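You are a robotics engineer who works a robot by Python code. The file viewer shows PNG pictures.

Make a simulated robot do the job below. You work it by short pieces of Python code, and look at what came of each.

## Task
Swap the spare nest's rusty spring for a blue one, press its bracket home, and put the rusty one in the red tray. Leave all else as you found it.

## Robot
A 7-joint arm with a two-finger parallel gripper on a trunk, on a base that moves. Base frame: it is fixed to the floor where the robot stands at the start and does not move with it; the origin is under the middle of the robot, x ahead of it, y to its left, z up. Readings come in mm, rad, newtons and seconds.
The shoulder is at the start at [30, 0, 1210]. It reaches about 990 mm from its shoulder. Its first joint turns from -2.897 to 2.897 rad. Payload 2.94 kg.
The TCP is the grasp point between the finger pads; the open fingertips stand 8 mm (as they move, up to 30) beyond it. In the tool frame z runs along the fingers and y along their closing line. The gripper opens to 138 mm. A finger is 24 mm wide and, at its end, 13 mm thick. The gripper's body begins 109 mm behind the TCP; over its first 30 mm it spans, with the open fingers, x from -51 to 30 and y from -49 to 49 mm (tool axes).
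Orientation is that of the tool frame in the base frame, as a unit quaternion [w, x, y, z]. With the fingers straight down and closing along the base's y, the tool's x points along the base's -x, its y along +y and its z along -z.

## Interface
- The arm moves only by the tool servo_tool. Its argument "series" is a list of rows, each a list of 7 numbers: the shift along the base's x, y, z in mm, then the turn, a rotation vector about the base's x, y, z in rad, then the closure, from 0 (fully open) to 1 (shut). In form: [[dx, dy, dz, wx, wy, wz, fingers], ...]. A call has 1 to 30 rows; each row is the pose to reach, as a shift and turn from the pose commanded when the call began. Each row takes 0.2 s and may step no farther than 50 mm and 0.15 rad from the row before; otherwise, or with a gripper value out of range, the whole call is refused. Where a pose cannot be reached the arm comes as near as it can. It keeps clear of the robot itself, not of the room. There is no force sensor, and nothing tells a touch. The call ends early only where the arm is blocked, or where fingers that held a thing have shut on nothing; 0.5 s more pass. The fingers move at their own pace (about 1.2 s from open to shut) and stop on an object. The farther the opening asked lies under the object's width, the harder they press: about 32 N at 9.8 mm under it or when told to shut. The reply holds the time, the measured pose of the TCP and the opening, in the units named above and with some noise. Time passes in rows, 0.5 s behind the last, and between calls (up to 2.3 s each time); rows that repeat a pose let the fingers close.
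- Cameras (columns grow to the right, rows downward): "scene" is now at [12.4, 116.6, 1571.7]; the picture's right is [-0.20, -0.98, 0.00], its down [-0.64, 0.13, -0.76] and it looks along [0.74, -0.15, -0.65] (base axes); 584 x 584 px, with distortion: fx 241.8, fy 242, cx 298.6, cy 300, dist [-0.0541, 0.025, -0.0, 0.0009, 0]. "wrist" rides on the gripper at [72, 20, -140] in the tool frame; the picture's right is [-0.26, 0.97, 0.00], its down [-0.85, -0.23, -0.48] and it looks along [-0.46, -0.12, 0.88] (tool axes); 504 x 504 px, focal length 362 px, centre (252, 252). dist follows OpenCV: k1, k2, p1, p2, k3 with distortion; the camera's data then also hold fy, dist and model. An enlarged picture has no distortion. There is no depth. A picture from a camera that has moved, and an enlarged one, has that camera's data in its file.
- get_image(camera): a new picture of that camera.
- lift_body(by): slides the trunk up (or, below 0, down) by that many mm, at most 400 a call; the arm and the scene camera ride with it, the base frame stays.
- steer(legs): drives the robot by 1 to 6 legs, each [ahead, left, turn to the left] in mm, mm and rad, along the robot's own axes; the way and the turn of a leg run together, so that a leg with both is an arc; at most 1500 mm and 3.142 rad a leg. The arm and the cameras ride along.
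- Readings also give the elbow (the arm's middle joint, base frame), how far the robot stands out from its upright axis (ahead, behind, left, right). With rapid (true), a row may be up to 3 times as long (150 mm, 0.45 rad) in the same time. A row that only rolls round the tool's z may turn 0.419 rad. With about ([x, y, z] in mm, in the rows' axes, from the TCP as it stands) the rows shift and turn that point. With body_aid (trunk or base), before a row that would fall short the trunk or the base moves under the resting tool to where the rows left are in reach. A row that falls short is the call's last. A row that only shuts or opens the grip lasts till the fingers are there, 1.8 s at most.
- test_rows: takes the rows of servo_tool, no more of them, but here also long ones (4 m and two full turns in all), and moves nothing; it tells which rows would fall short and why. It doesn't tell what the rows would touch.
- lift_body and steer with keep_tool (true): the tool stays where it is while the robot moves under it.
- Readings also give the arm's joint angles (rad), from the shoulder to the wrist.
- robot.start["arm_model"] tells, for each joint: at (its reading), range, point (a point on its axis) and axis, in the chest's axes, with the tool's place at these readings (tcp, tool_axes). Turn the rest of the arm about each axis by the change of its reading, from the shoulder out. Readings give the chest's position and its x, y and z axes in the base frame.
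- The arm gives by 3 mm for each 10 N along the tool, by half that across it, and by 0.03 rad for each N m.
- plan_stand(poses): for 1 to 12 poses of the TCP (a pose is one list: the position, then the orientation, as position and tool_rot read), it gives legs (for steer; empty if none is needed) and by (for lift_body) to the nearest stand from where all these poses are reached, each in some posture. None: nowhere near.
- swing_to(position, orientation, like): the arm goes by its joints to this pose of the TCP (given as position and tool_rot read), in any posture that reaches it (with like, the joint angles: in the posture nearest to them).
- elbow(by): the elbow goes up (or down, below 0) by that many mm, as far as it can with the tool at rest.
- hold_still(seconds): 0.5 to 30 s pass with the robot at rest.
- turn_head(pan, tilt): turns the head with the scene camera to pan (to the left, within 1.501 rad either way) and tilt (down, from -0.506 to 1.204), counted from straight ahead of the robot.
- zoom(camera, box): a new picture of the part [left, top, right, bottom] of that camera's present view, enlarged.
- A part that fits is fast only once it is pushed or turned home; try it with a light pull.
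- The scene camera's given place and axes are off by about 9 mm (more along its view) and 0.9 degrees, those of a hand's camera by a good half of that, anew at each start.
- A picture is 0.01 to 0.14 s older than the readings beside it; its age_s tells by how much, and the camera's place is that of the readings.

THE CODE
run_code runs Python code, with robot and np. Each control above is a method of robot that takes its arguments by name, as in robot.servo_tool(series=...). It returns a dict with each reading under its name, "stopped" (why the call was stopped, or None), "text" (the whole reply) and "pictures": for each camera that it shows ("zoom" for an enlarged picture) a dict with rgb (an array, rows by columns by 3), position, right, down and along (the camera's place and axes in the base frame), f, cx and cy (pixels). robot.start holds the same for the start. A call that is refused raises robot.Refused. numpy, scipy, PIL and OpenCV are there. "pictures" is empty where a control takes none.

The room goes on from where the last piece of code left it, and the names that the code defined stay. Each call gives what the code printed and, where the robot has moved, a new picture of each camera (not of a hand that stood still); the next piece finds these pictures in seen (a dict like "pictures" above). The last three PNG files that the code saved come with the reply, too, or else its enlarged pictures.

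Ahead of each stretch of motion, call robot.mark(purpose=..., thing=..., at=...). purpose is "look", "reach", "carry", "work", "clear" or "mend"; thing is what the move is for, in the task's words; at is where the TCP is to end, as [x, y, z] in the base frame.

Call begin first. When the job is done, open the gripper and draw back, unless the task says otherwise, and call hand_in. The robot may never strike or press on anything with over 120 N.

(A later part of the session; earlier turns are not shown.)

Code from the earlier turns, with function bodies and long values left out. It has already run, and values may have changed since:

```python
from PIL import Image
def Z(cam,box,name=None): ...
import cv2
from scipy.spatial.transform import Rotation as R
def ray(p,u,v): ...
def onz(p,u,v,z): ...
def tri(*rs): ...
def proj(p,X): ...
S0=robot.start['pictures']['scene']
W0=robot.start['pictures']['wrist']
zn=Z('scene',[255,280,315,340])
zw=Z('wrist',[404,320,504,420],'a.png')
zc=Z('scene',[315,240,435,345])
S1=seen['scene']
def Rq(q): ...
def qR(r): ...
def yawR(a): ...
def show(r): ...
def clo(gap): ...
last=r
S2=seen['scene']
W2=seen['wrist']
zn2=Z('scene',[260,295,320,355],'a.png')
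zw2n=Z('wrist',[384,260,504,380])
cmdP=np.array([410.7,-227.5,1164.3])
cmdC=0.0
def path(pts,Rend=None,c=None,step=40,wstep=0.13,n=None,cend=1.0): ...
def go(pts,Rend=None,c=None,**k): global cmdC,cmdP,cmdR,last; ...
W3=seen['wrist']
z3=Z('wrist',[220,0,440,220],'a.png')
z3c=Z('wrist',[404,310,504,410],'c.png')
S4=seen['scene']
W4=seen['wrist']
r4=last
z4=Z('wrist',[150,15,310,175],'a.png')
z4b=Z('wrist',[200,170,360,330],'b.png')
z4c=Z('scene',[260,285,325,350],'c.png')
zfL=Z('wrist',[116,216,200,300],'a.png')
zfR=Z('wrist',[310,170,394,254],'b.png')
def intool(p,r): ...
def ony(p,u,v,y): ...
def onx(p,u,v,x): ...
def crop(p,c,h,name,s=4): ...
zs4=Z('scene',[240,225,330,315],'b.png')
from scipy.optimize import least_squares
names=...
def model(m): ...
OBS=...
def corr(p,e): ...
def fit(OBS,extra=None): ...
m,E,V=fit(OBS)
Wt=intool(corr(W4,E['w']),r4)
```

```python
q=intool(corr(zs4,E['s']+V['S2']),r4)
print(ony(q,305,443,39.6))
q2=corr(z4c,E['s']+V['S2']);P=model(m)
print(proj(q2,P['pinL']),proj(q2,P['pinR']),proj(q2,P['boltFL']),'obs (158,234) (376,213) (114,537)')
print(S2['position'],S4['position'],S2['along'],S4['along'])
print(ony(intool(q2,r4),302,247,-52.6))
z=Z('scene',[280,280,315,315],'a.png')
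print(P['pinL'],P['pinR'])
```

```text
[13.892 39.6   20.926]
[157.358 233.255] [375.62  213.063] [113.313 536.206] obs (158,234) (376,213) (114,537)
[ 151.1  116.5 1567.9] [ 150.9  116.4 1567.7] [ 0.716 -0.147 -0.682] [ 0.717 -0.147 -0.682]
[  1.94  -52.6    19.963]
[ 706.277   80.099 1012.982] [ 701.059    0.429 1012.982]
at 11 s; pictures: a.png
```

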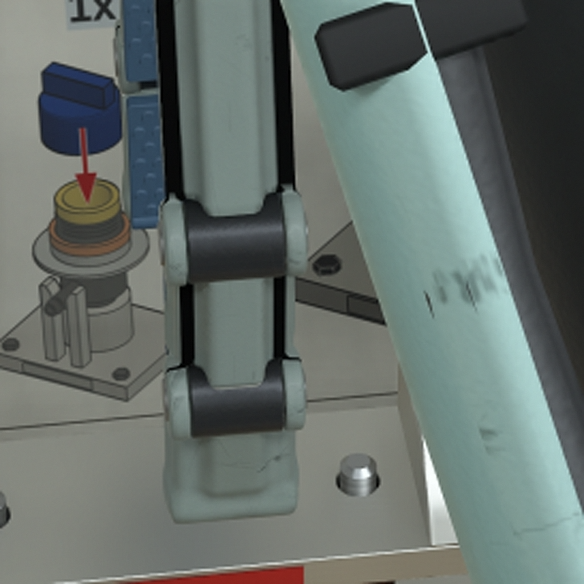

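```python
YB=-np.pi/2-0.065
robot.mark(purpose='reach',thing="spare nest's bracket",at=[703,39.6,1026])
r=go([[702.8,39.6,1026]],yawR(YB),clo(56),n=5)
r5=r;W5=r['pictures'].get('wrist');S5=r['pictures'].get('scene')
z5=Z('wrist',[150,110,370,330],'a.png')
z5s=Z('scene',[260,290,325,355],'b.png')
q=corr(z5,E['w']);print({k:proj(q,P[k]) for k in ['pinL','pinR','riL','biL','briFR','briBR']})
```

```text
{'stopped': None, 't': 12.4, 'position': [702.6, 39.1, 1025.8], 'tool_rot': [0.0, 0.732, 0.682, -0.001], 'finger_gap': 55.7, 'joint angles': [-0.387, 0.658, -0.442, 1.611, 0.326, 0.949, 1.475], 'robot x, y, heading': [139.5, -0.3, -0.003], 'chest position': [140.4, -0.5, 1209.9], 'elbow': [404.1, 79.7, 1479.0]}
{'pinL': array([180.708, 103.659]), 'pinR': array([284.079, 444.85 ]), 'riL': array([121.966,  55.755]), 'biL': array([284.214,   8.756]), 'briFR': array([207.009, 493.159]), 'briBR': array([386.946, 454.742])}
at 12 s; pictures: scene, wrist, a.png, b.png
```

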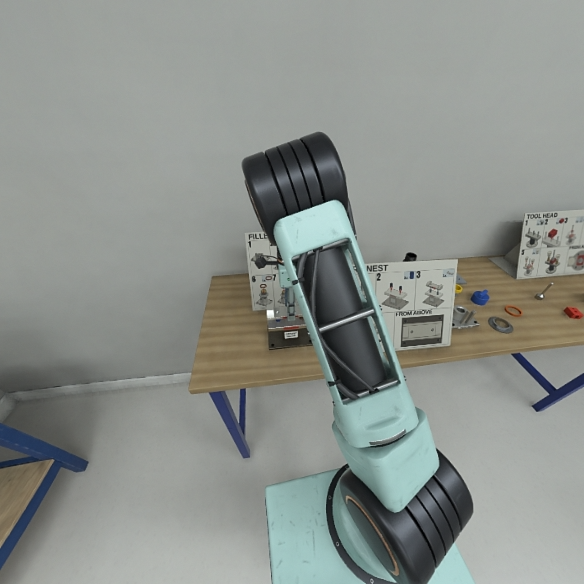

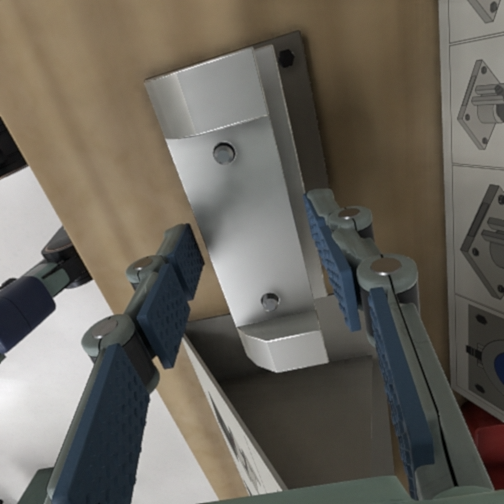

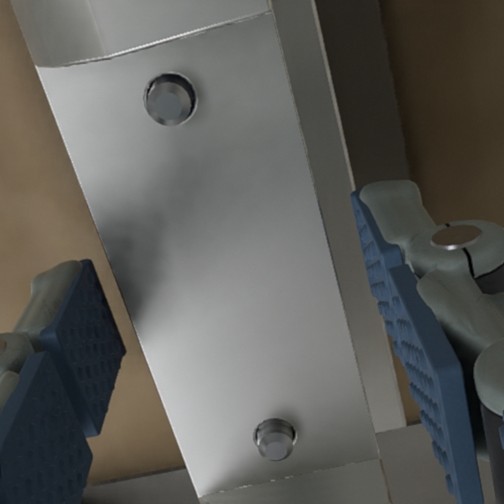

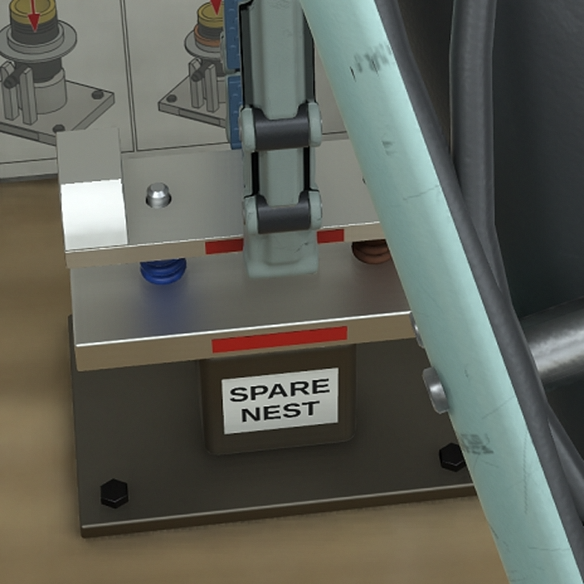

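```python
print(intool(W5,r5)['position'],W5['position'],W5['right'],W5['down'],W5['along'])
print(intool(W3,{'position':[630.2,35.4,1130.0],'tool_rot':[0.002,0.733,0.68,0.002]})['position'])
print(intool(W2,{'position':[410.7,-227.5,1164.3],'tool_rot':[0.0,-0.001,1,0.0]})['position'])
z5a=Z('wrist',[140,40,290,190],'a.png')
z5b=Z('wrist',[170,170,340,340],'b.png')
z5c=Z('wrist',[225,270,345,390],'c.png')
```

```text
Traceback (most recent call last):
  File "code20", line 1, in <module>
    print(intool(W5,r5)['position'],W5['position'],W5['right'],W5['down'],W5['along'])
          ~~~~~~^^^^^^^
  File "code15", line 8, in intool
    q=dict(p); q['position']=Rt.apply(p['position']-np.array(r['position']))
TypeError: 'NoneType' object is not iterable
at 12 s; pictures: none, as the robot has not moved
```

```python
print(r5['pictures'].keys(), seen.keys())
W5=robot.get_image(camera='wrist')['pictures']['wrist'];S5=robot.get_image(camera='scene')['pictures']['scene']
print(intool(W5,r5)['position'],W5['position'],W5['right'],W5['down'],W5['along'],z5['position'],z5['along'])
print(intool(W3,{'position':[630.2,35.4,1130.0],'tool_rot':[0.002,0.733,0.68,0.002]})['position'])
print(intool(W2,{'position':[410.7,-227.5,1164.3],'tool_rot':[0.0,-0.001,1,0.0]})['position'])
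z5a=Z('wrist',[140,40,290,190],'a.png')
z5b=Z('wrist',[170,170,340,340],'b.png')
z5c=Z('wrist',[225,270,345,390],'c.png')
```

```text
dict_keys([]) dict_keys(['scene', 'wrist'])
[  71.926   18.96  -141.331] [ 726.8  109.7 1167. ] [ 0.945 -0.328 -0.001] [-0.288 -0.831  0.477] [-0.157 -0.45  -0.879] [ 726.8  109.7 1167. ] [-0.157 -0.45  -0.879]
[  71.13    20.822 -140.069]
[  70.863   18.742 -141.4  ]
at 12 s; pictures: a.png, b.png, c.png
```

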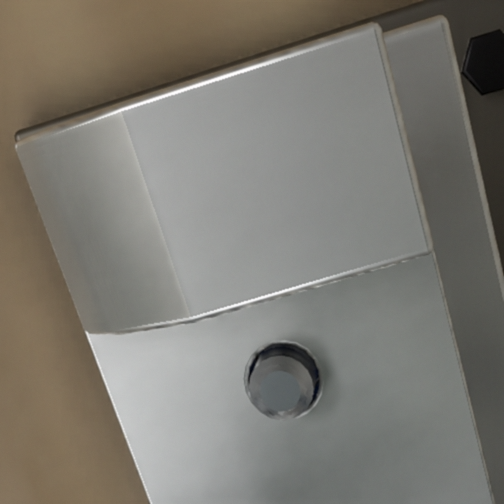

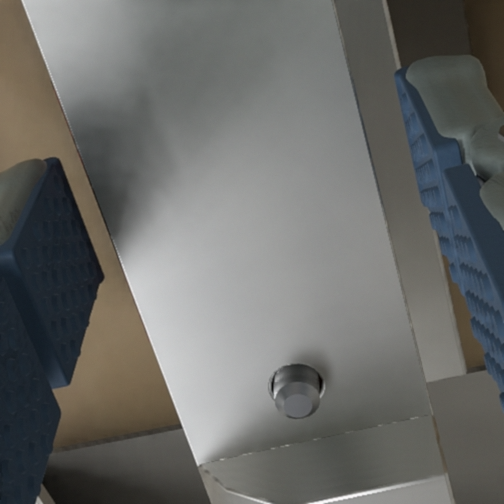

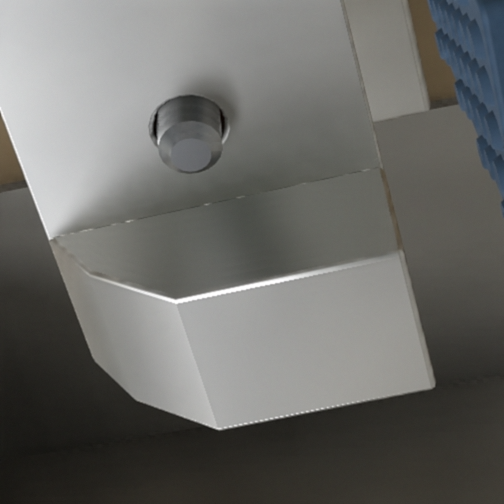

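```python
RD={'W0':robot.start,'W2':{'position':[410.7,-227.5,1164.3],'tool_rot':[0.0,-0.001,1,0.0]},'W3':{'position':[630.2,35.4,1130.0],'tool_rot':[0.002,0.733,0.68,0.002]},'W4':r4,'W5':r5}
Ms=[]
for k,w in [('W0',W0),('W2',W2),('W3',W3),('W4',W4),('W5',W5)]:
    t=intool(w,RD[k]);Ms.append(np.array([t['right'],t['down'],t['along']]).T)
MC=R.from_matrix(np.mean(Ms,0)).as_matrix();print(MC.T,np.std(Ms,0).max())
PC=np.array([72.2,19.5,-140.5])
def toolcam(p):
    q=dict(p);q['position']=PC.copy();q['right'],q['down'],q['along']=MC.T;return q
def fromtcp(p,r):
    q=dict(p);Rt=Rq(r['tool_rot'])
    q['position']=0.8*(np.array(r['position'])+Rt.apply(PC))+0.2*p['position'];return q
OBS+= [('w','W5',z5a,dict(pinL=(279,391),riL=(190,317),roL=(123,110),biL=(432,251),boL=(377,23),plBL=(446,15),briFL=(85,331))),
('w','W5',z5c,dict(pinR=(191,155),briFR=(51,238),briBR=(381,168),riR=(177,302),roR=(218,429),biR=(402,250),boR=(434,387),plBR=(430,109)))]
def mkobs(): return [(c,v,fromtcp(p,RD[v]) if c=='w' else p,o) for c,v,p,o in OBS]
names.update(tz79=21,tz56=25,dg=0.5,hw=12)
FT=[(zfL,(303,87),1,-1,79.2,'tz79'),(zfL,(407,333),-1,-1,79.2,'tz79'),(zfR,(108,118),1,1,79.2,'tz79'),(zfR,(157,392),-1,1,79.2,'tz79'),
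(z5b,(58,157),1,-1,55.7,'tz56'),(z5b,(104,279),-1,-1,55.7,'tz56'),(z5b,(394,71),1,1,55.7,'tz56'),(z5b,(421,201),-1,1,55.7,'tz56')]
def extra(m,E):
    out=[]
    for p,uv,sx,sy,g,k in FT:
        out+=list((proj(corr(toolcam(p),E['w']),[sx*m['hw'],sy*(g/2+m['dg']),m[k]])-uv)/2.5)
    return out+[(m['hw']-12)/.3,(m['dg']-.3)/.5]
import inspect
def fit(OBS,extra=None,vs=(.0015,.6)):
    views=sorted(set(o[1] for o in OBS)); nk=len(names)
    def unpack(x): return dict(zip(names,x[:nk])),{'w':x[nk:nk+6],'s':x[nk+6:nk+12]},{v:x[nk+12+6*i:nk+18+6*i] for i,v in enumerate(views)}
    def res(x,verbose=False):
        m,E,V=unpack(x);P=model(m);out=[]
        for c,v,p,ob in OBS:
            q=corr(p,E[c]+V[v])
            for k,uv in ob.items():
                e=(proj(q,P[k])-uv); out+=list(e/1.5)
                if verbose and np.abs(e).max()>3: print(v,k,e)
        out+=list(E['w']/np.r_[[.006]*3,[3]*3])+list(E['s']/np.r_[[.01]*3,[6]*3])
        for v in views: out+=list(V[v]/np.r_[[vs[0]]*3,[vs[1]]*3])
        if extra: out+=list(extra(m,E))
        return np.array(out)
    x0=np.r_[list(names.values()),np.zeros(12+6*len(views))]
    s=least_squares(res,x0,x_scale='jac',loss='soft_l1');res(s.x,True)
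    sd=np.sqrt(np.diag(np.linalg.inv(s.jac.T@s.jac)))
    m,E,V=unpack(s.x)
    print({k:(round(float(v),3),round(float(d),2)) for (k,v),d in zip(m.items(),sd)});print(E,sd[nk:nk+6],s.cost)
    return m,E,V
m,E,V=fit(mkobs(),extra);print(V);P=model(m)
print(np.array(extra(m,E)))
def w2tool(X,p,v):
    q=corr(fromtcp(p,RD[v]),E['w']+V[v]);t=corr(toolcam(p),E['w'])
    c=np.array([q['right'],q['down'],q['along']])@(X-q['position'])
    return t['position']+np.array([t['right'],t['down'],t['along']]).T@c
for k in ['pinL','pinR','brFL','brBL','brFR','brBR','br0FL']: print(k,w2tool(P[k],W5,'W5'))
```

```text
[[-0.263  0.965  0.   ]
 [-0.849 -0.231 -0.476]
 [-0.459 -0.125  0.88 ]] 0.0022278622950258416
W4 riL [ 3.89  -0.295]
W4 pinR [-0.373  3.398]
W5 boL [0.568 3.085]
W5 biR [0.061 4.53 ]
{'X': (702.454, 0.59), 'Y': (40.339, 0.76), 'yaw': (-0.064, 0.0), 'Lb': (79.091, 0.3), 'Wb': (54.142, 0.24), 'zb': (892.957, 3.11), 'zb0': (886.077, 3.11), 'a': (41.963, 0.24), 'b': (65.876, 0.28), 'zbolt': (896.351, 3.11), 'Lp': (74.256, 0.28), 'Wp': (31.54, 0.16), 'zp': (970.014, 3.01), 'zp0': (956.37, 3.02), 'Lk': (74.151, 0.27), 'Wk': (22.032, 0.11), 'zk': (1009.626, 2.94), 'zk0': (1000.837, 2.96), 'Li': (52.275, 0.2), 'zt': (1026.368, 2.92), 'xr': (-5.44, 0.12), 'd': (39.85, 0.2), 'zpin': (1014.853, 2.94), 'tz79': (20.967, 3.25), 'tz56': (23.516, 3.36), 'dg': (0.39, 0.37), 'hw': (12.094, 0.15)}
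{'w': array([ 0.007, -0.005, -0.003,  1.367, -0.335, -0.441]), 's': array([ 0.012,  0.003, -0.005, -9.349,  2.854, -1.08 ])} [0.002 0.002 0.002 0.366 1.522 2.474] 44.30710408540847
{'S0': array([ 0.   ,  0.   ,  0.   , -0.003, -0.088,  0.015]), 'S2': array([-0.   , -0.   , -0.   , -0.047,  0.114, -0.025]), 'W0': array([-0.001,  0.   ,  0.   , -0.014,  0.099, -0.123]), 'W2': array([ 0.   ,  0.   ,  0.   ,  0.081, -0.052, -0.048]), 'W3': array([-0.   ,  0.001,  0.   ,  0.536,  0.334, -0.185]), 'W4': array([ 0.002, -0.002, -0.002, -1.506, -0.429,  0.019]), 'W5': array([-0.   , -0.   ,  0.001,  0.256,  0.078,  0.434])}
[-0.036  0.153 -0.512 -0.29   0.042 -0.082  0.217 -0.076  0.349 -0.229
  0.593 -0.282 -0.568  0.254  0.021  0.974  0.314  0.181]
pinL [41.519 -0.66  10.708]
pinR [-38.183  -0.241  10.821]
brFL [ 75.713 -22.866  15.911]
brBL [75.948 21.199 15.862]
brFR [-72.596 -22.088  16.122]
brBR [-72.361  21.977  16.073]
br0FL [ 75.726 -22.856  24.7  ]
at 12 s; pictures: none, as the robot has not moved
```

```python
def grip(c):
    global cmdC,last
    r=robot.servo_tool(series=[[0,0,0,0,0,0,c]]);cmdC=c;last=r;show(r);return r
r6=grip(clo(32))
W6=robot.get_image(camera='wrist')['pictures']['wrist']
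z6a=Z('wrist',[140,40,290,190],'a.png')
z6b=Z('wrist',[170,170,340,340],'b.png')
z6c=Z('wrist',[225,270,345,390])
z6s=Z('scene',[260,290,325,355],'c.png')
```

```text
{'stopped': None, 't': 13.2, 'position': [703.3, 38.2, 1025.8], 'tool_rot': [-0.001, 0.732, 0.682, -0.001], 'finger_gap': 44.7, 'joint angles': [-0.387, 0.658, -0.442, 1.611, 0.326, 0.951, 1.475], 'robot x, y, heading': [139.5, -0.3, -0.003], 'chest position': [140.2, -0.4, 1209.9], 'elbow': [404.1, 79.7, 1479.0]}
at 13 s; pictures: scene, wrist, a.png, b.png, c.png
```

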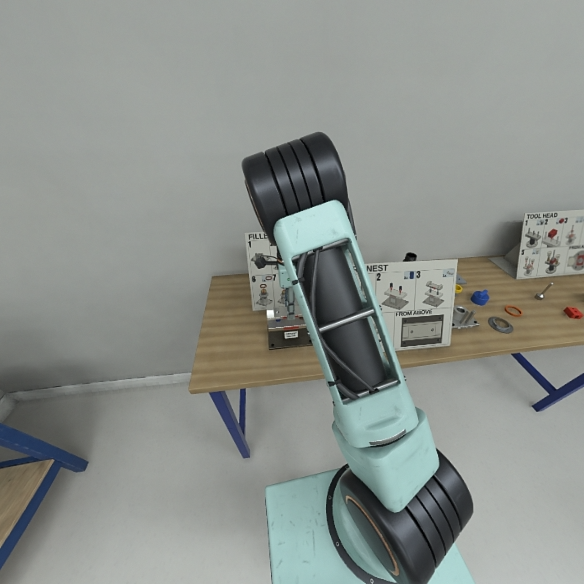

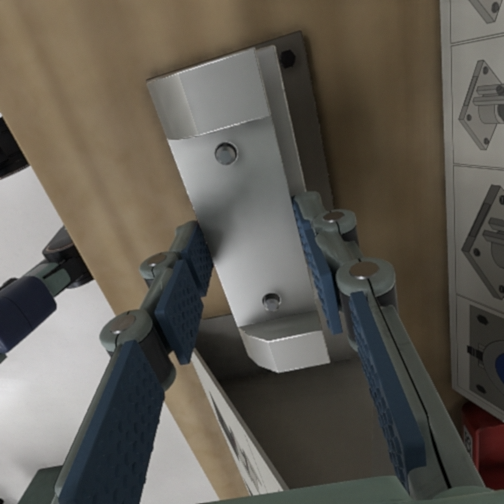

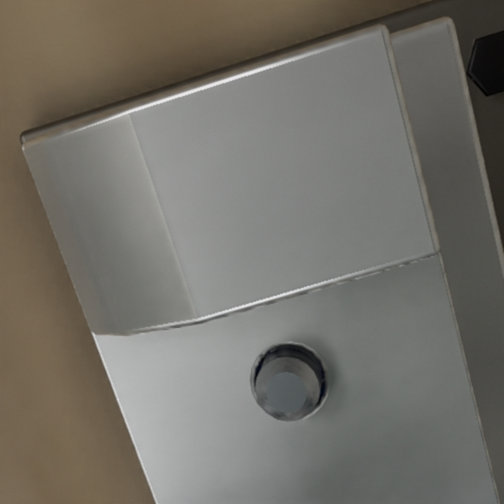

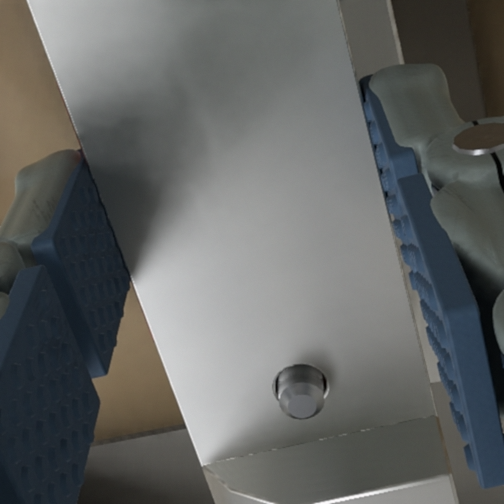

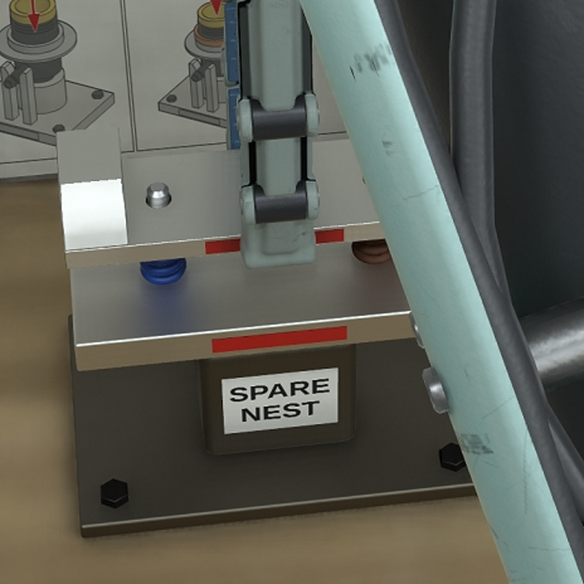

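```python
def rel(dzs,dx=0,dy=0):
    global cmdP,last
    n=len(dzs)
    r=robot.servo_tool(series=[[dx,dy,float(z),0,0,0,cmdC] for z in dzs]);last=r
    if r['stopped']: print('STOPPED',r['text']);cmdP=np.array(r['position'])
    else: cmdP=cmdP+[dx,dy,dzs[-1]]
    show(r);return r
PB=cmdP.copy()
robot.mark(purpose='work',thing="spare nest's bracket",at=[702.8,39.6,1061])
r7=rel([2,5,8,12,16,21,27,35])
W7=robot.get_image(camera='wrist')['pictures']['wrist']
z7a=Z('wrist',[140,40,290,190],'a.png')
z7b=Z('wrist',[170,170,340,340],'b.png')
z7c=Z('wrist',[225,270,345,390])
z7s=Z('scene',[260,290,325,355],'c.png')
```

```text
{'stopped': None, 't': 16.0, 'position': [702.8, 39.4, 1060.7], 'tool_rot': [0.0, 0.732, 0.682, -0.001], 'finger_gap': 44.7, 'joint angles': [-0.4, 0.607, -0.459, 1.585, 0.3, 1.021, 1.494], 'robot x, y, heading': [139.5, -0.3, -0.003], 'chest position': [140.6, -0.4, 1209.9], 'elbow': [390.0, 77.9, 1488.1]}
at 16 s; pictures: scene, wrist, a.png, b.png, c.png
```

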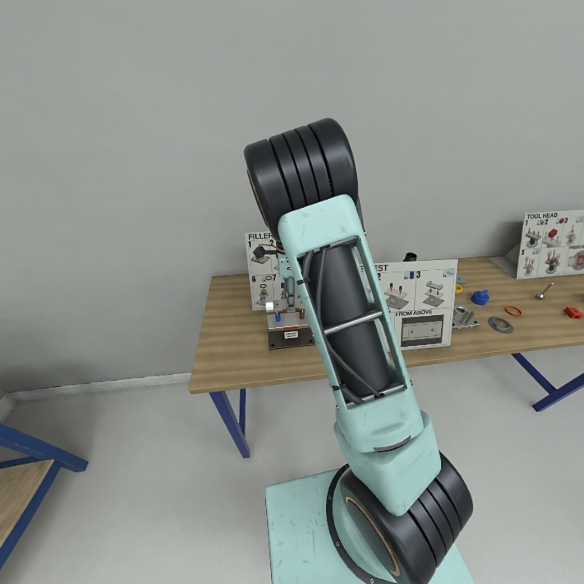

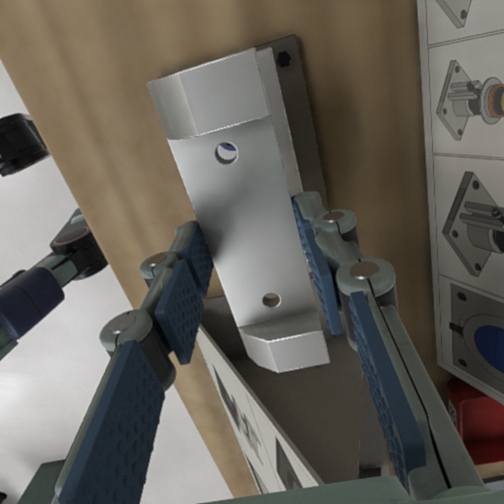

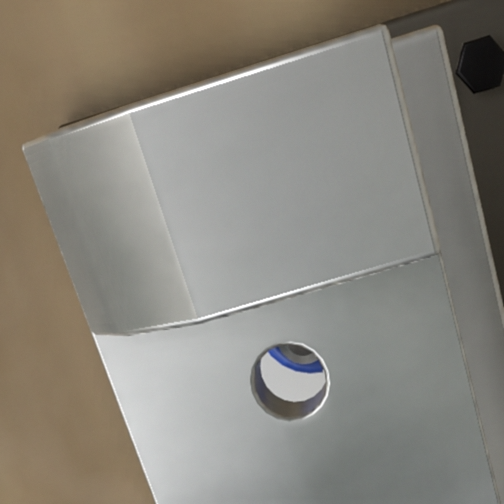

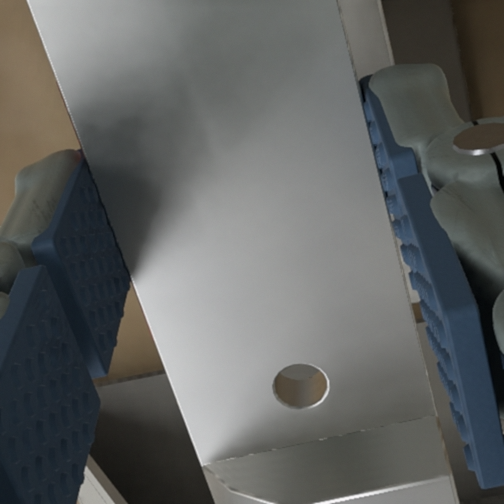

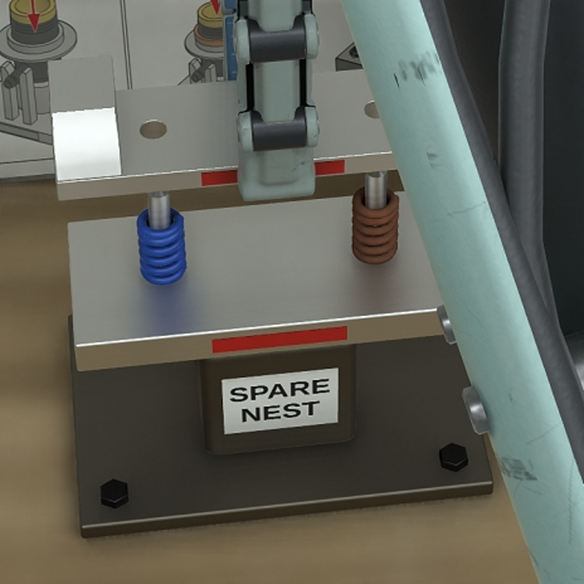

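```python
robot.mark(purpose='carry',thing="spare nest's bracket",at=[675,235,910.5])
r=go([[696,140,1063],[680,222,1030],[675,235,960],[675,235,922]],step=32)
r8=rel([-5,-9,-11.5])
z8a=Z('wrist',[140,40,290,190],'a.png')
z8b=Z('wrist',[170,170,340,340],'b.png')
z8s=Z('scene',[200,290,320,410],'c.png')
```

```text
{'stopped': None, 't': 18.7, 'position': [674.7, 234.8, 921.5], 'tool_rot': [0.0, 0.732, 0.682, -0.001], 'finger_gap': 44.7, 'joint angles': [-0.67, 0.871, -0.344, 1.543, 0.37, 0.792, 1.819], 'robot x, y, heading': [139.5, -0.3, -0.003], 'chest position': [140.6, -0.4, 1209.9], 'elbow': [407.8, 175.2, 1417.8]}
{'stopped': None, 't': 19.6, 'position': [675.3, 234.1, 910.9], 'tool_rot': [0.0, 0.732, 0.682, 0.0], 'finger_gap': 44.7, 'joint angles': [-0.665, 0.892, -0.337, 1.539, 0.377, 0.777, 1.813], 'robot x, y, heading': [139.5, -0.3, -0.003], 'chest position': [140.5, -0.4, 1209.9], 'elbow': [413.4, 175.9, 1409.5]}
at 20 s; pictures: scene, wrist, a.png, b.png, c.png
```

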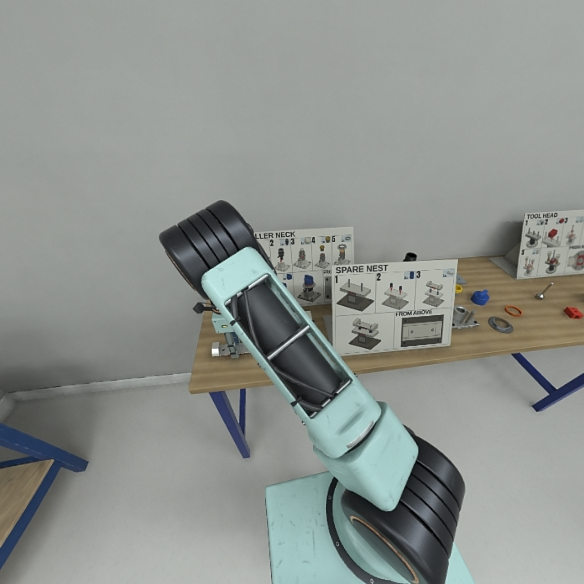

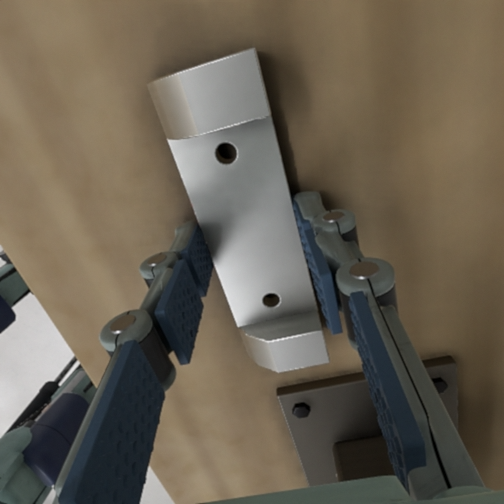

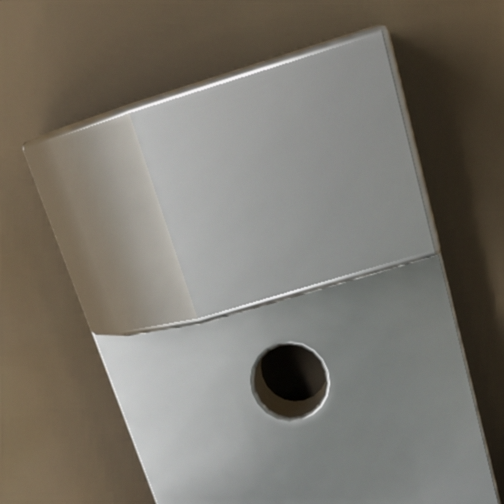

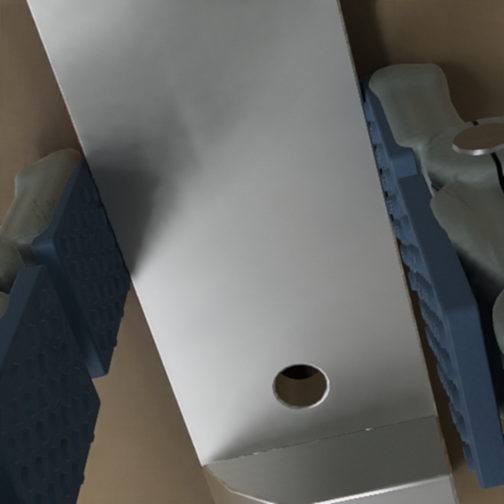

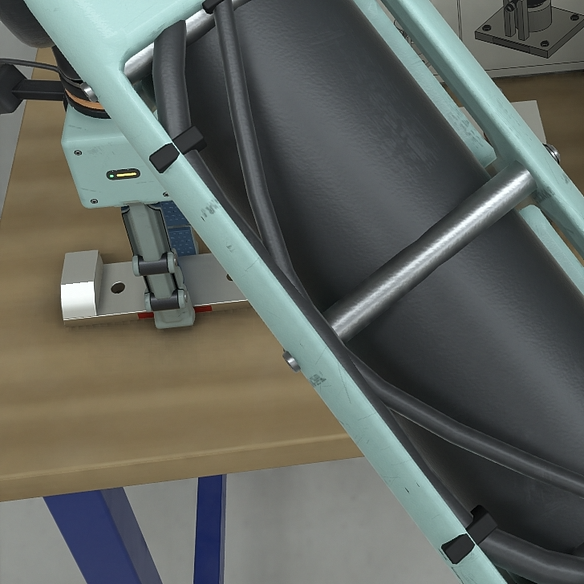

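```python
z8c=Z('wrist',[265,320,465,500],'a.png')
q=corr(fromtcp(z8c,r8),E['w']);print(z8c['rgb'].shape)
print({k:proj(q,P[k]) for k in ['base0FL','base0BL','baseFL','baseBL','boltFL','boltBL']})
print(proj(q,P['base0FL']-[0,0,1]))
```

```text
(504, 504, 3)
{'base0FL': array([ 27.823, 212.206]), 'base0BL': array([464.694, 129.784]), 'baseFL': array([ 29.246, 234.277]), 'baseBL': array([478.621, 150.985]), 'boltFL': array([ 89.505, 271.913]), 'boltBL': array([433.557, 210.612])}
[ 27.623 209.093]
at 20 s; pictures: a.png
```

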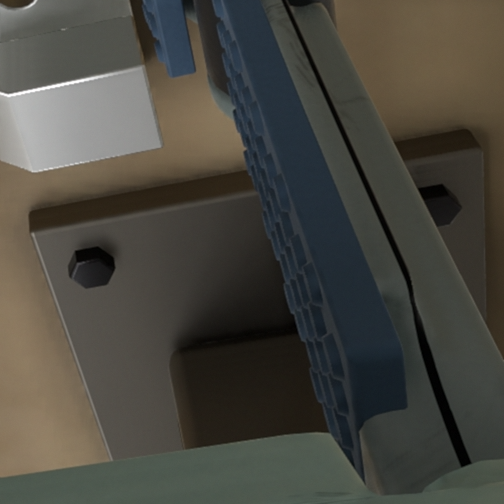

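```python
PT=cmdP.copy()
robot.mark(purpose='clear',thing="spare nest's bracket",at=[675,235,950])
r9=grip(clo(56))
z9a=Z('wrist',[140,40,290,190]);z9b=Z('wrist',[170,170,340,340])
robot.mark(purpose='reach',thing="rusty spring",at=[700,0.5,1007])
rows,Pn,Re,c=path([[675,234,965],[682,185,1045],[695,70,1062],[700,0.5,1050]],step=35)
for i,row in enumerate(rows):
    row[6]=clo(56) if i<5 else clo(max(34,56-(i-4)*5.5))
r10=robot.servo_tool(series=rows);last=r10;show(r10);cmdP=Pn;cmdC=rows[-1][6]
z10=Z('wrist',[180,140,320,280],'a.png')
z10s=Z('scene',[260,290,325,355],'b.png')
q=corr(fromtcp(z10,r10),E['w']);print(proj(q,P['pinR']),P['pinR'])
```

```text
{'stopped': None, 't': 20.1, 'position': [674.4, 235.3, 910.6], 'tool_rot': [0.0, 0.732, 0.682, -0.001], 'finger_gap': 56.5, 'joint angles': [-0.667, 0.89, -0.339, 1.543, 0.377, 0.775, 1.815], 'robot x, y, heading': [139.5, -0.3, -0.003], 'chest position': [140.4, -0.4, 1209.9], 'elbow': [413.9, 177.2, 1410.6]}
{'stopped': None, 't': 23.2, 'position': [698.7, 0.5, 1049.9], 'tool_rot': [-0.001, 0.731, 0.682, 0.0], 'finger_gap': 33.8, 'joint angles': [-0.318, 0.607, -0.445, 1.616, 0.302, 0.988, 1.414], 'robot x, y, heading': [139.5, -0.3, -0.003], 'chest position': [140.4, -0.3, 1209.9], 'elbow': [397.2, 59.8, 1487.2]}
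[261.121 292.489] [ 699.921    0.569 1014.853]
at 23 s; pictures: scene, wrist, a.png, b.png
```

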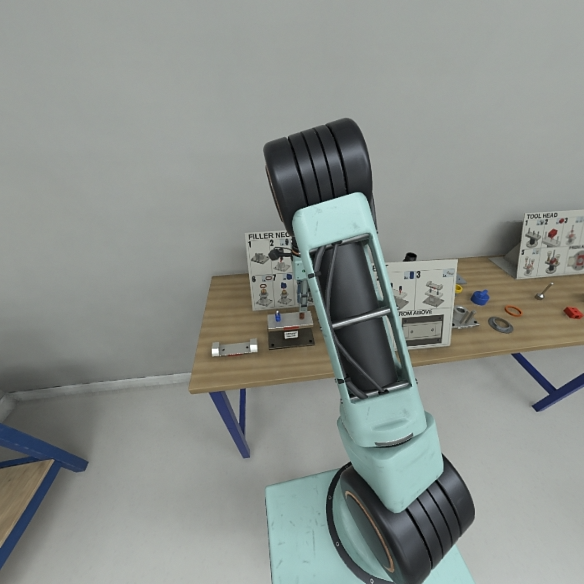

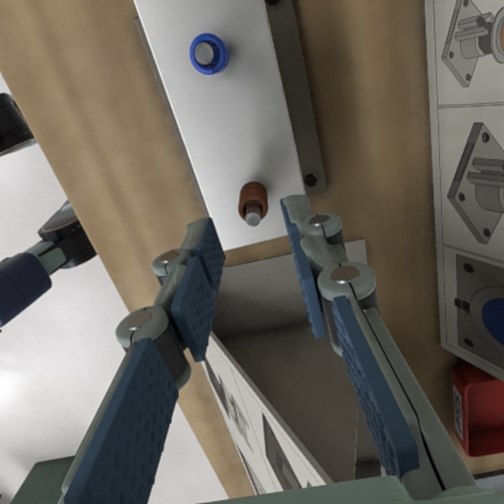

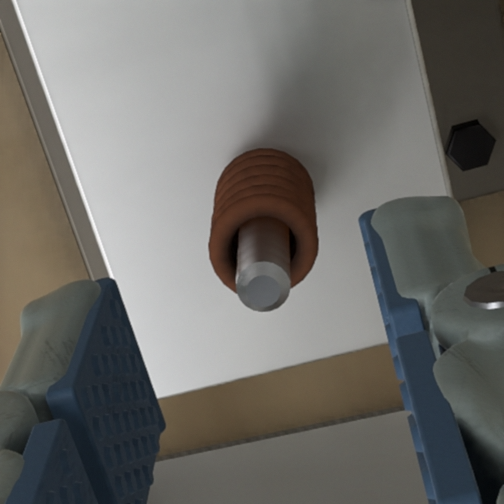

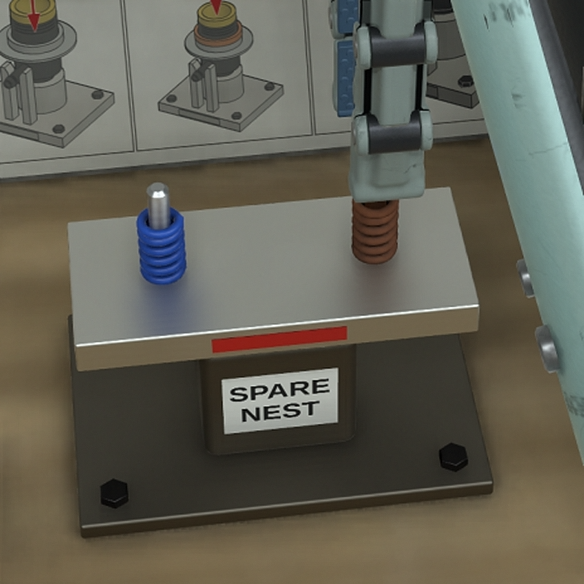

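```python
W10=seen['wrist'];z10t=Z('wrist',[384,350,504,470],'c.png')
r11=go([[700,0.5,1007]],n=4)
z11=Z('wrist',[190,180,330,320])
r12=grip(clo(7))
z12=Z('wrist',[190,180,330,320],'a.png')
z12s=Z('scene',[260,290,325,355],'b.png')
PS=cmdP.copy()
```

```text
{'stopped': None, 't': 24.4, 'position': [699.1, -0.5, 1006.5], 'tool_rot': [0.0, 0.732, 0.682, -0.001], 'finger_gap': 33.8, 'joint angles': [-0.302, 0.672, -0.421, 1.644, 0.332, 0.897, 1.395], 'robot x, y, heading': [139.5, -0.3, -0.003], 'chest position': [140.4, -0.3, 1209.9], 'elbow': [412.5, 59.6, 1472.4]}
{'stopped': None, 't': 25.1, 'position': [699.5, -0.2, 1006.5], 'tool_rot': [0.0, 0.732, 0.682, -0.001], 'finger_gap': 18.3, 'joint angles': [-0.302, 0.672, -0.421, 1.646, 0.332, 0.895, 1.393], 'robot x, y, heading': [139.5, -0.3, -0.003], 'chest position': [140.4, -0.4, 1209.9], 'elbow': [411.4, 61.1, 1472.1]}
at 25 s; pictures: scene, wrist, c.png, a.png, b.png
```

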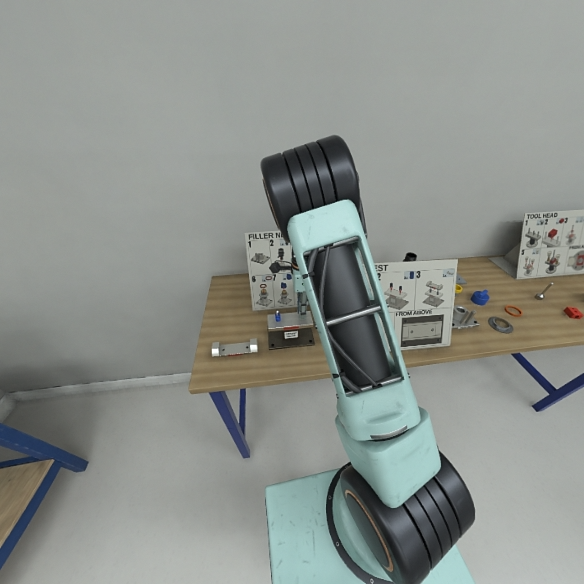

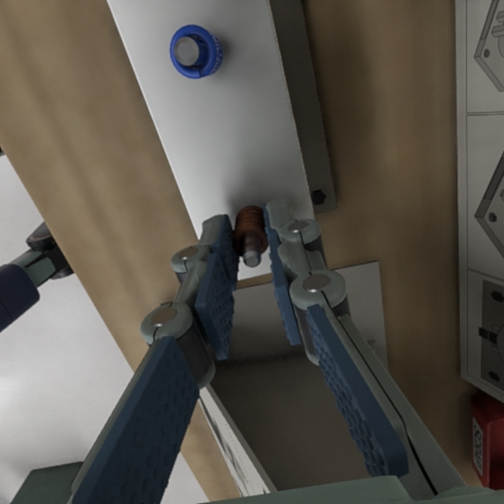

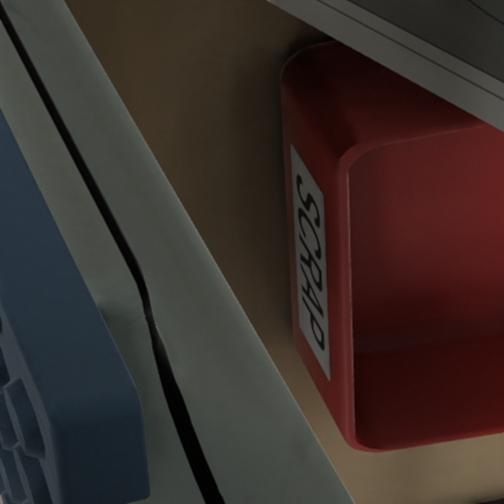

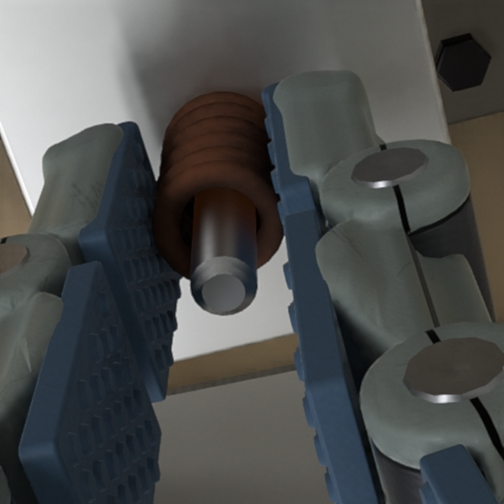

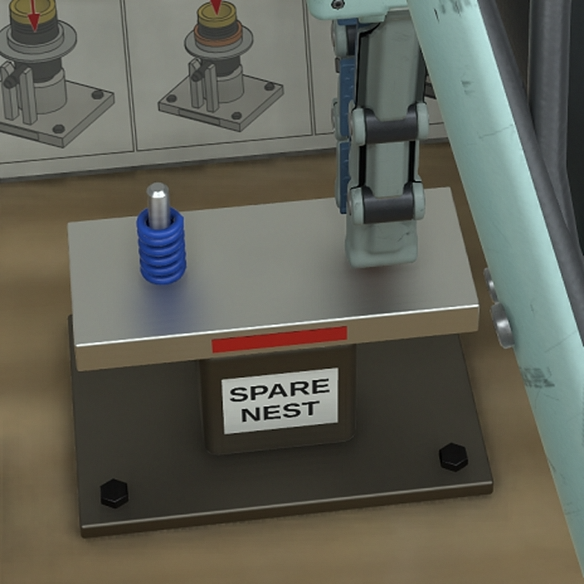

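```python
def CW(p,r=None): return corr(fromtcp(p,r) if r is not None else p,E['w'])
def CS(p): return corr(p,E['s'])
a=CW(z3c,RD['W3']);b=CW(z10t,r10)
for u,v in [((380,153),(291,146)),((417,198),(324,197)),((419,402),(330,380)),((445,150),(347,160)),((445,470),(355,445))]:
    print('tray',tri(ray(a,*u),ray(b,*v)))
S12=seen['scene']
za=Z('scene',[370,235,490,355],'a.png')
print('card BL',onz(CS(zc),37,503,886),onz(CW(W2),398.5,239.5,886),'BR',onz(CW(W0),130,358,886))
print('card mid',tri(ray(CS(zc),297,315),ray(CW(W0),274,447),ray(CW(W2),244,371)))
print('card TL',tri(ray(CS(zc),27,112),ray(CS(S2),331.5,264.5)))
print('filler BL',onz(CS(zs4),84,556,886))
print('filler bottom edge',onz(CW(W10,r10),425,5,886),onz(CW(W10,r10),441,350,886))
print('filler grid pt',tri(ray(CS(zs4),75,331),ray(CS(S0),240+62*110/584,210+306*110/584)))
z12t=Z('wrist',[424,340,504,500],'b.png')
```

```text
tray (array([ 832.378, -310.908,  895.483]), [0.9022475257086616, 0.9022475257085735])
tray (array([ 833.021, -312.006,  911.608]), [0.9178464538579071, 0.9178464538580502])
tray (array([ 829.42 , -389.762,  911.765]), [0.5483090364323783, 0.5483090364325061])
tray (array([ 835.198, -285.735,  922.153]), [0.9596549930512019, 0.9596549930510684])
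tray (array([ 831.583, -410.783,  918.607]), [0.467878298342695, 0.46787829834242395])
card BL [586.027 -83.286 886.   ] [585.588 -82.086 886.   ] BR [ 540.708 -500.638  886.   ]
card mid (array([ 641.668, -301.065, 1000.607]), [2.2638797191941, 0.8309642128656525, 1.620318678839255])
card TL (array([ 764.312, -108.125, 1129.882]), [0.7637384168830437, 0.76373841688291])
filler BL [855.435 166.004 886.   ]
filler bottom edge [848.875  64.305 886.   ] [ 828.292 -264.469  886.   ]
filler grid pt (array([933.333, 151.437, 999.635]), [1.410651195906837, 1.4106511959068273])
at 25 s; pictures: a.png, b.png
```

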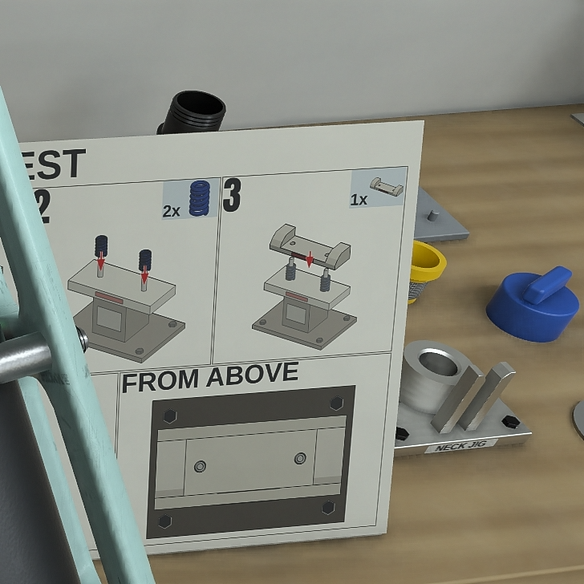

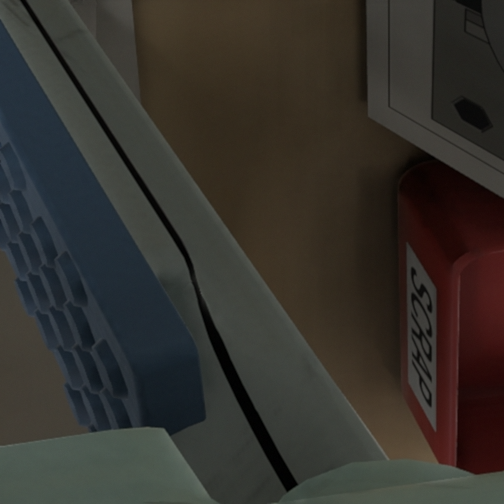

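```python
robot.mark(purpose='carry',thing="rusty spring",at=[875,-358,930])
r13=rel([3,9,18,30,45,65,92,124,156,182,197,203])
z13=Z('wrist',[190,180,330,320],'a.png')
W13=robot.get_image(camera='wrist')['pictures']['wrist'];Image.fromarray(W13['rgb']).save('b.png')
z13s=Z('scene',[260,290,325,355],'c.png')
```

```text
{'stopped': None, 't': 28.0, 'position': [700.8, -0.4, 1210.6], 'tool_rot': [0.0, 0.732, 0.682, -0.001], 'finger_gap': 18.3, 'joint angles': [-0.333, 0.463, -0.489, 1.356, 0.215, 1.375, 1.487], 'robot x, y, heading': [139.5, -0.3, -0.003], 'chest position': [140.5, -0.4, 1209.9], 'elbow': [353.9, 44.9, 1519.7]}
at 28 s; pictures: scene, wrist, a.png, b.png, c.png
```

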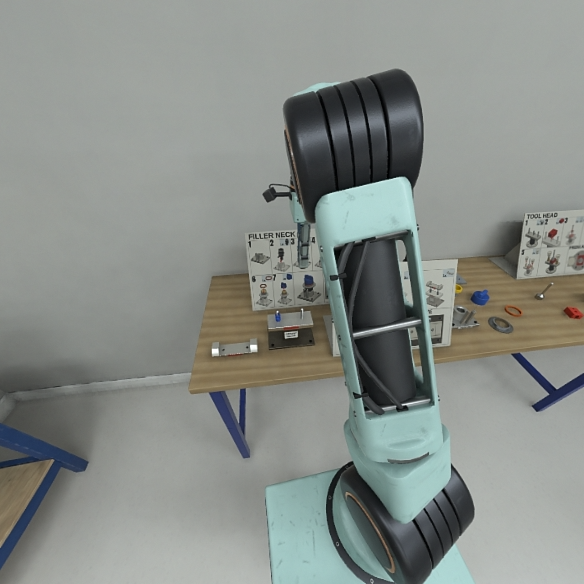

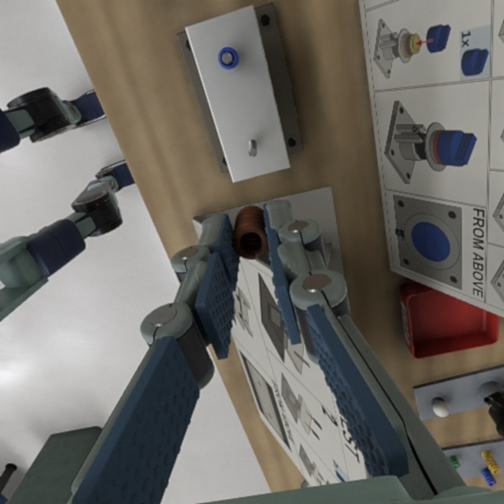

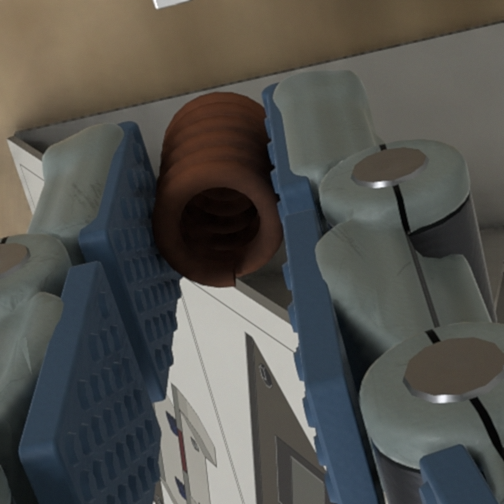

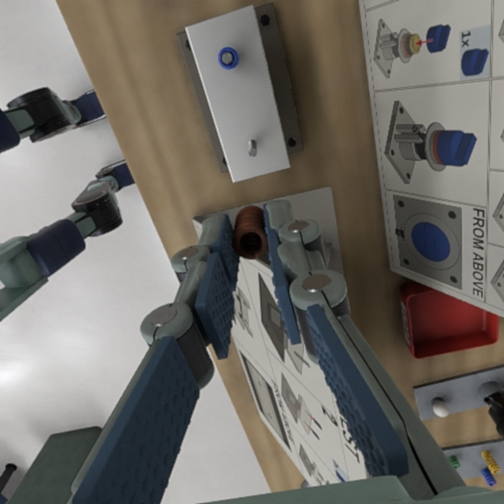

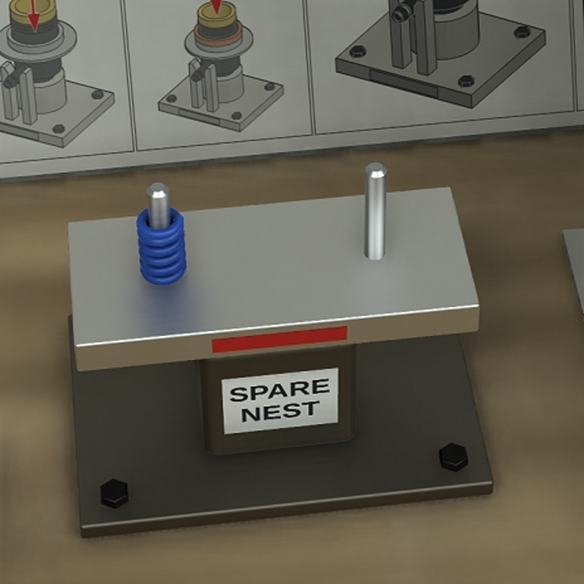

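```python
z13r=Z('wrist',[420,420,504,504],'a.png')
z13t=Z('wrist',[344,270,504,430],'b.png')
q=CW(W13,r13)
for uv in [(410,293),(414,357),(498,343)]: print('tray',onz(q,*uv,921))
print('ball',onz(q,440,406,915),'plate',onz(q,414,387,890),onz(q,421,421,890))
print('blue',onz(q,486,471,892),'green',onz(q,453,457,892),'yellow',onz(q,485,454,892))
for uv in [(190,391),(450,361),(584,343)]: print('edge',onz(CS(S2),*uv,886))
print('edge',onz(q,57,0,886),onz(q,268,487,886))
print(r13['stands out'],r13['trunk travel left (down, up)'])
print('legs',onz(CS(S12),535,410,0),onz(CS(S12),246,458,0))
```

```text
tray [ 841.007 -279.753  921.   ]
tray [ 830.332 -405.037  921.   ]
tray [ 956.397 -417.691  921.   ]
ball [ 859.633 -542.479  915.   ] plate [ 828.346 -511.892  890.   ] [ 828.911 -608.644  890.   ]
blue [ 937.714 -809.393  892.   ] green [ 876.437 -738.523  892.   ] yellow [ 938.342 -749.145  892.   ]
edge [549.322 372.323 886.   ]
edge [ 488.265 -461.654  886.   ]
edge [ 458.836 -986.761  886.   ]
edge [547.033 193.361 886.   ] [ 483.403 -728.447  886.   ]
[609.0, 283.0, 283.0, 283.0] [-430.0, 24.0]
legs [  483.582 -1534.115     0.   ] [590.278 332.684   0.   ]
at 28 s; pictures: a.png, b.png
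```

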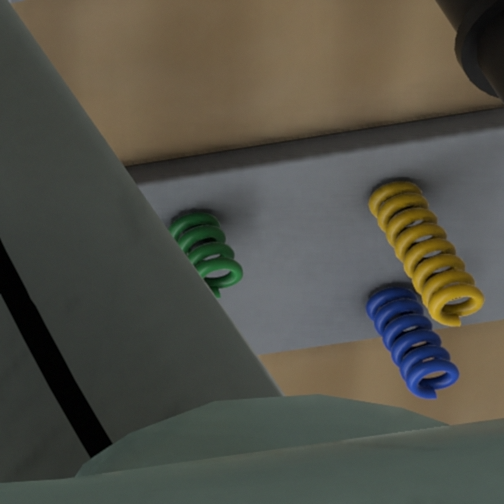

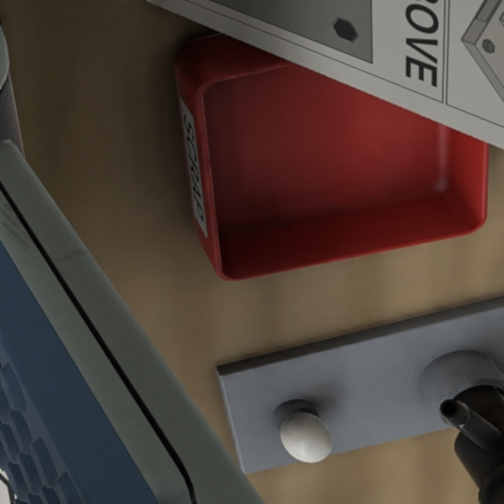

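```python
o,d=ray(CS(S2),266,487)
for z in (1100,1050,1000,950,900): print(o+d*(z-o[2])/d[2]-[140,0,0])
print(tri(ray(CS(S2),266,487)[0:2],(ray(CS(S0),265,504)[0]+[140,0,0],ray(CS(S0),265,504)[1])))
o,d=ray(CS(S1),431,549)
for z in (1100,1050,1000): print('S1 corner',o+d*(z-o[2])/d[2])
for uv in [(100,427),(49,434)]:
    o,d=ray(CW(W13,r13),*uv); print([o+d*(x-o[0])/d[0] for x in (340,)])
qd=qR(yawR(YB))
print(robot.plan_stand(poses=[[880,-360,930]+qd,[935,-805,930]+qd,[935,-805,1050]+qd])['text'])
print(robot.plan_stand(poses=[[935,-805,930]+qd,[935,-805,1050]+qd])['text'])
```

```text
[  94.688  158.829 1100.   ]
[ 103.732  162.325 1050.   ]
[ 112.777  165.821 1000.   ]
[121.821 169.317 950.   ]
[130.865 172.813 900.   ]
(array([ 234.562,  159.165, 1101.567]), [0.46950191510882794, 0.469501915108792])
S1 corner [-112.904  -97.734 1100.   ]
S1 corner [-123.654 -115.391 1050.   ]
S1 corner [-134.404 -133.048 1000.   ]
[array([ 340.   , -322.879,  985.947])]
[array([ 340.   , -243.394, 1051.316])]
legs: [[375.0, -675.0, 0.0]]
by: -300.0
legs: [[375.0, -675.0, 0.0]]
by: -300.0
at 28 s; pictures: scene, wrist
```

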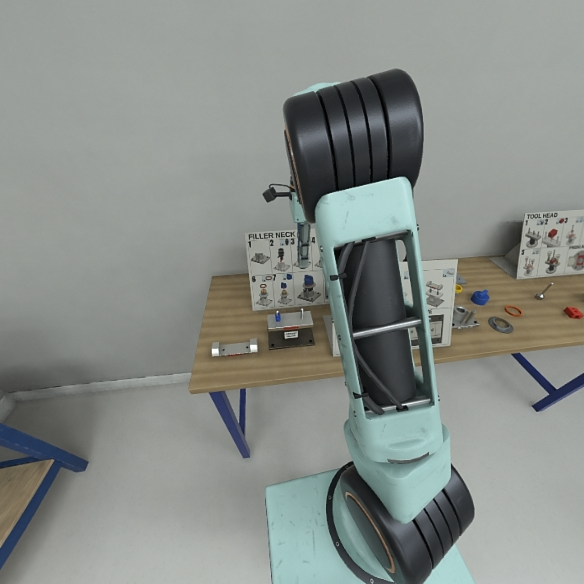

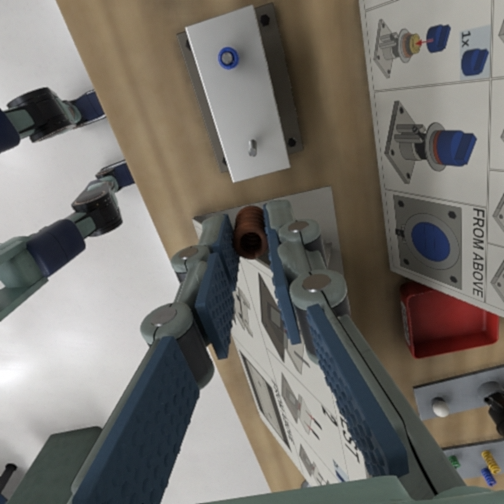

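```python
robot.mark(purpose='carry',thing="rusty spring",at=[880,-360,931])
r14=robot.steer(legs=[[50,-560,0]]);last=r14;show(r14)
cmdP=np.array(r14['position']);cmdR=Rq(r14['tool_rot'])
def tiltR(yaw,tilt,az):
    # fingers lean toward azimuth az
    return R.from_rotvec(tilt*np.array([np.sin(az),-np.cos(az),0]))*yawR(yaw)
print(tiltR(YB,0.12,0.29).apply([0,0,1]))
```

```text
{'stopped': None, 't': 33.4, 'position': [749.5, -560.8, 1210.8], 'tool_rot': [0.0, 0.732, 0.681, 0.0], 'finger_gap': 18.3, 'joint angles': [-0.333, 0.463, -0.489, 1.358, 0.215, 1.374, 1.487], 'robot x, y, heading': [193.8, -558.4, -0.003], 'chest position': [190.0, -557.9, 1208.3], 'elbow': [402.3, -510.8, 1518.3]}
[ 0.115  0.034 -0.993]
at 33 s; pictures: scene, wrist
```

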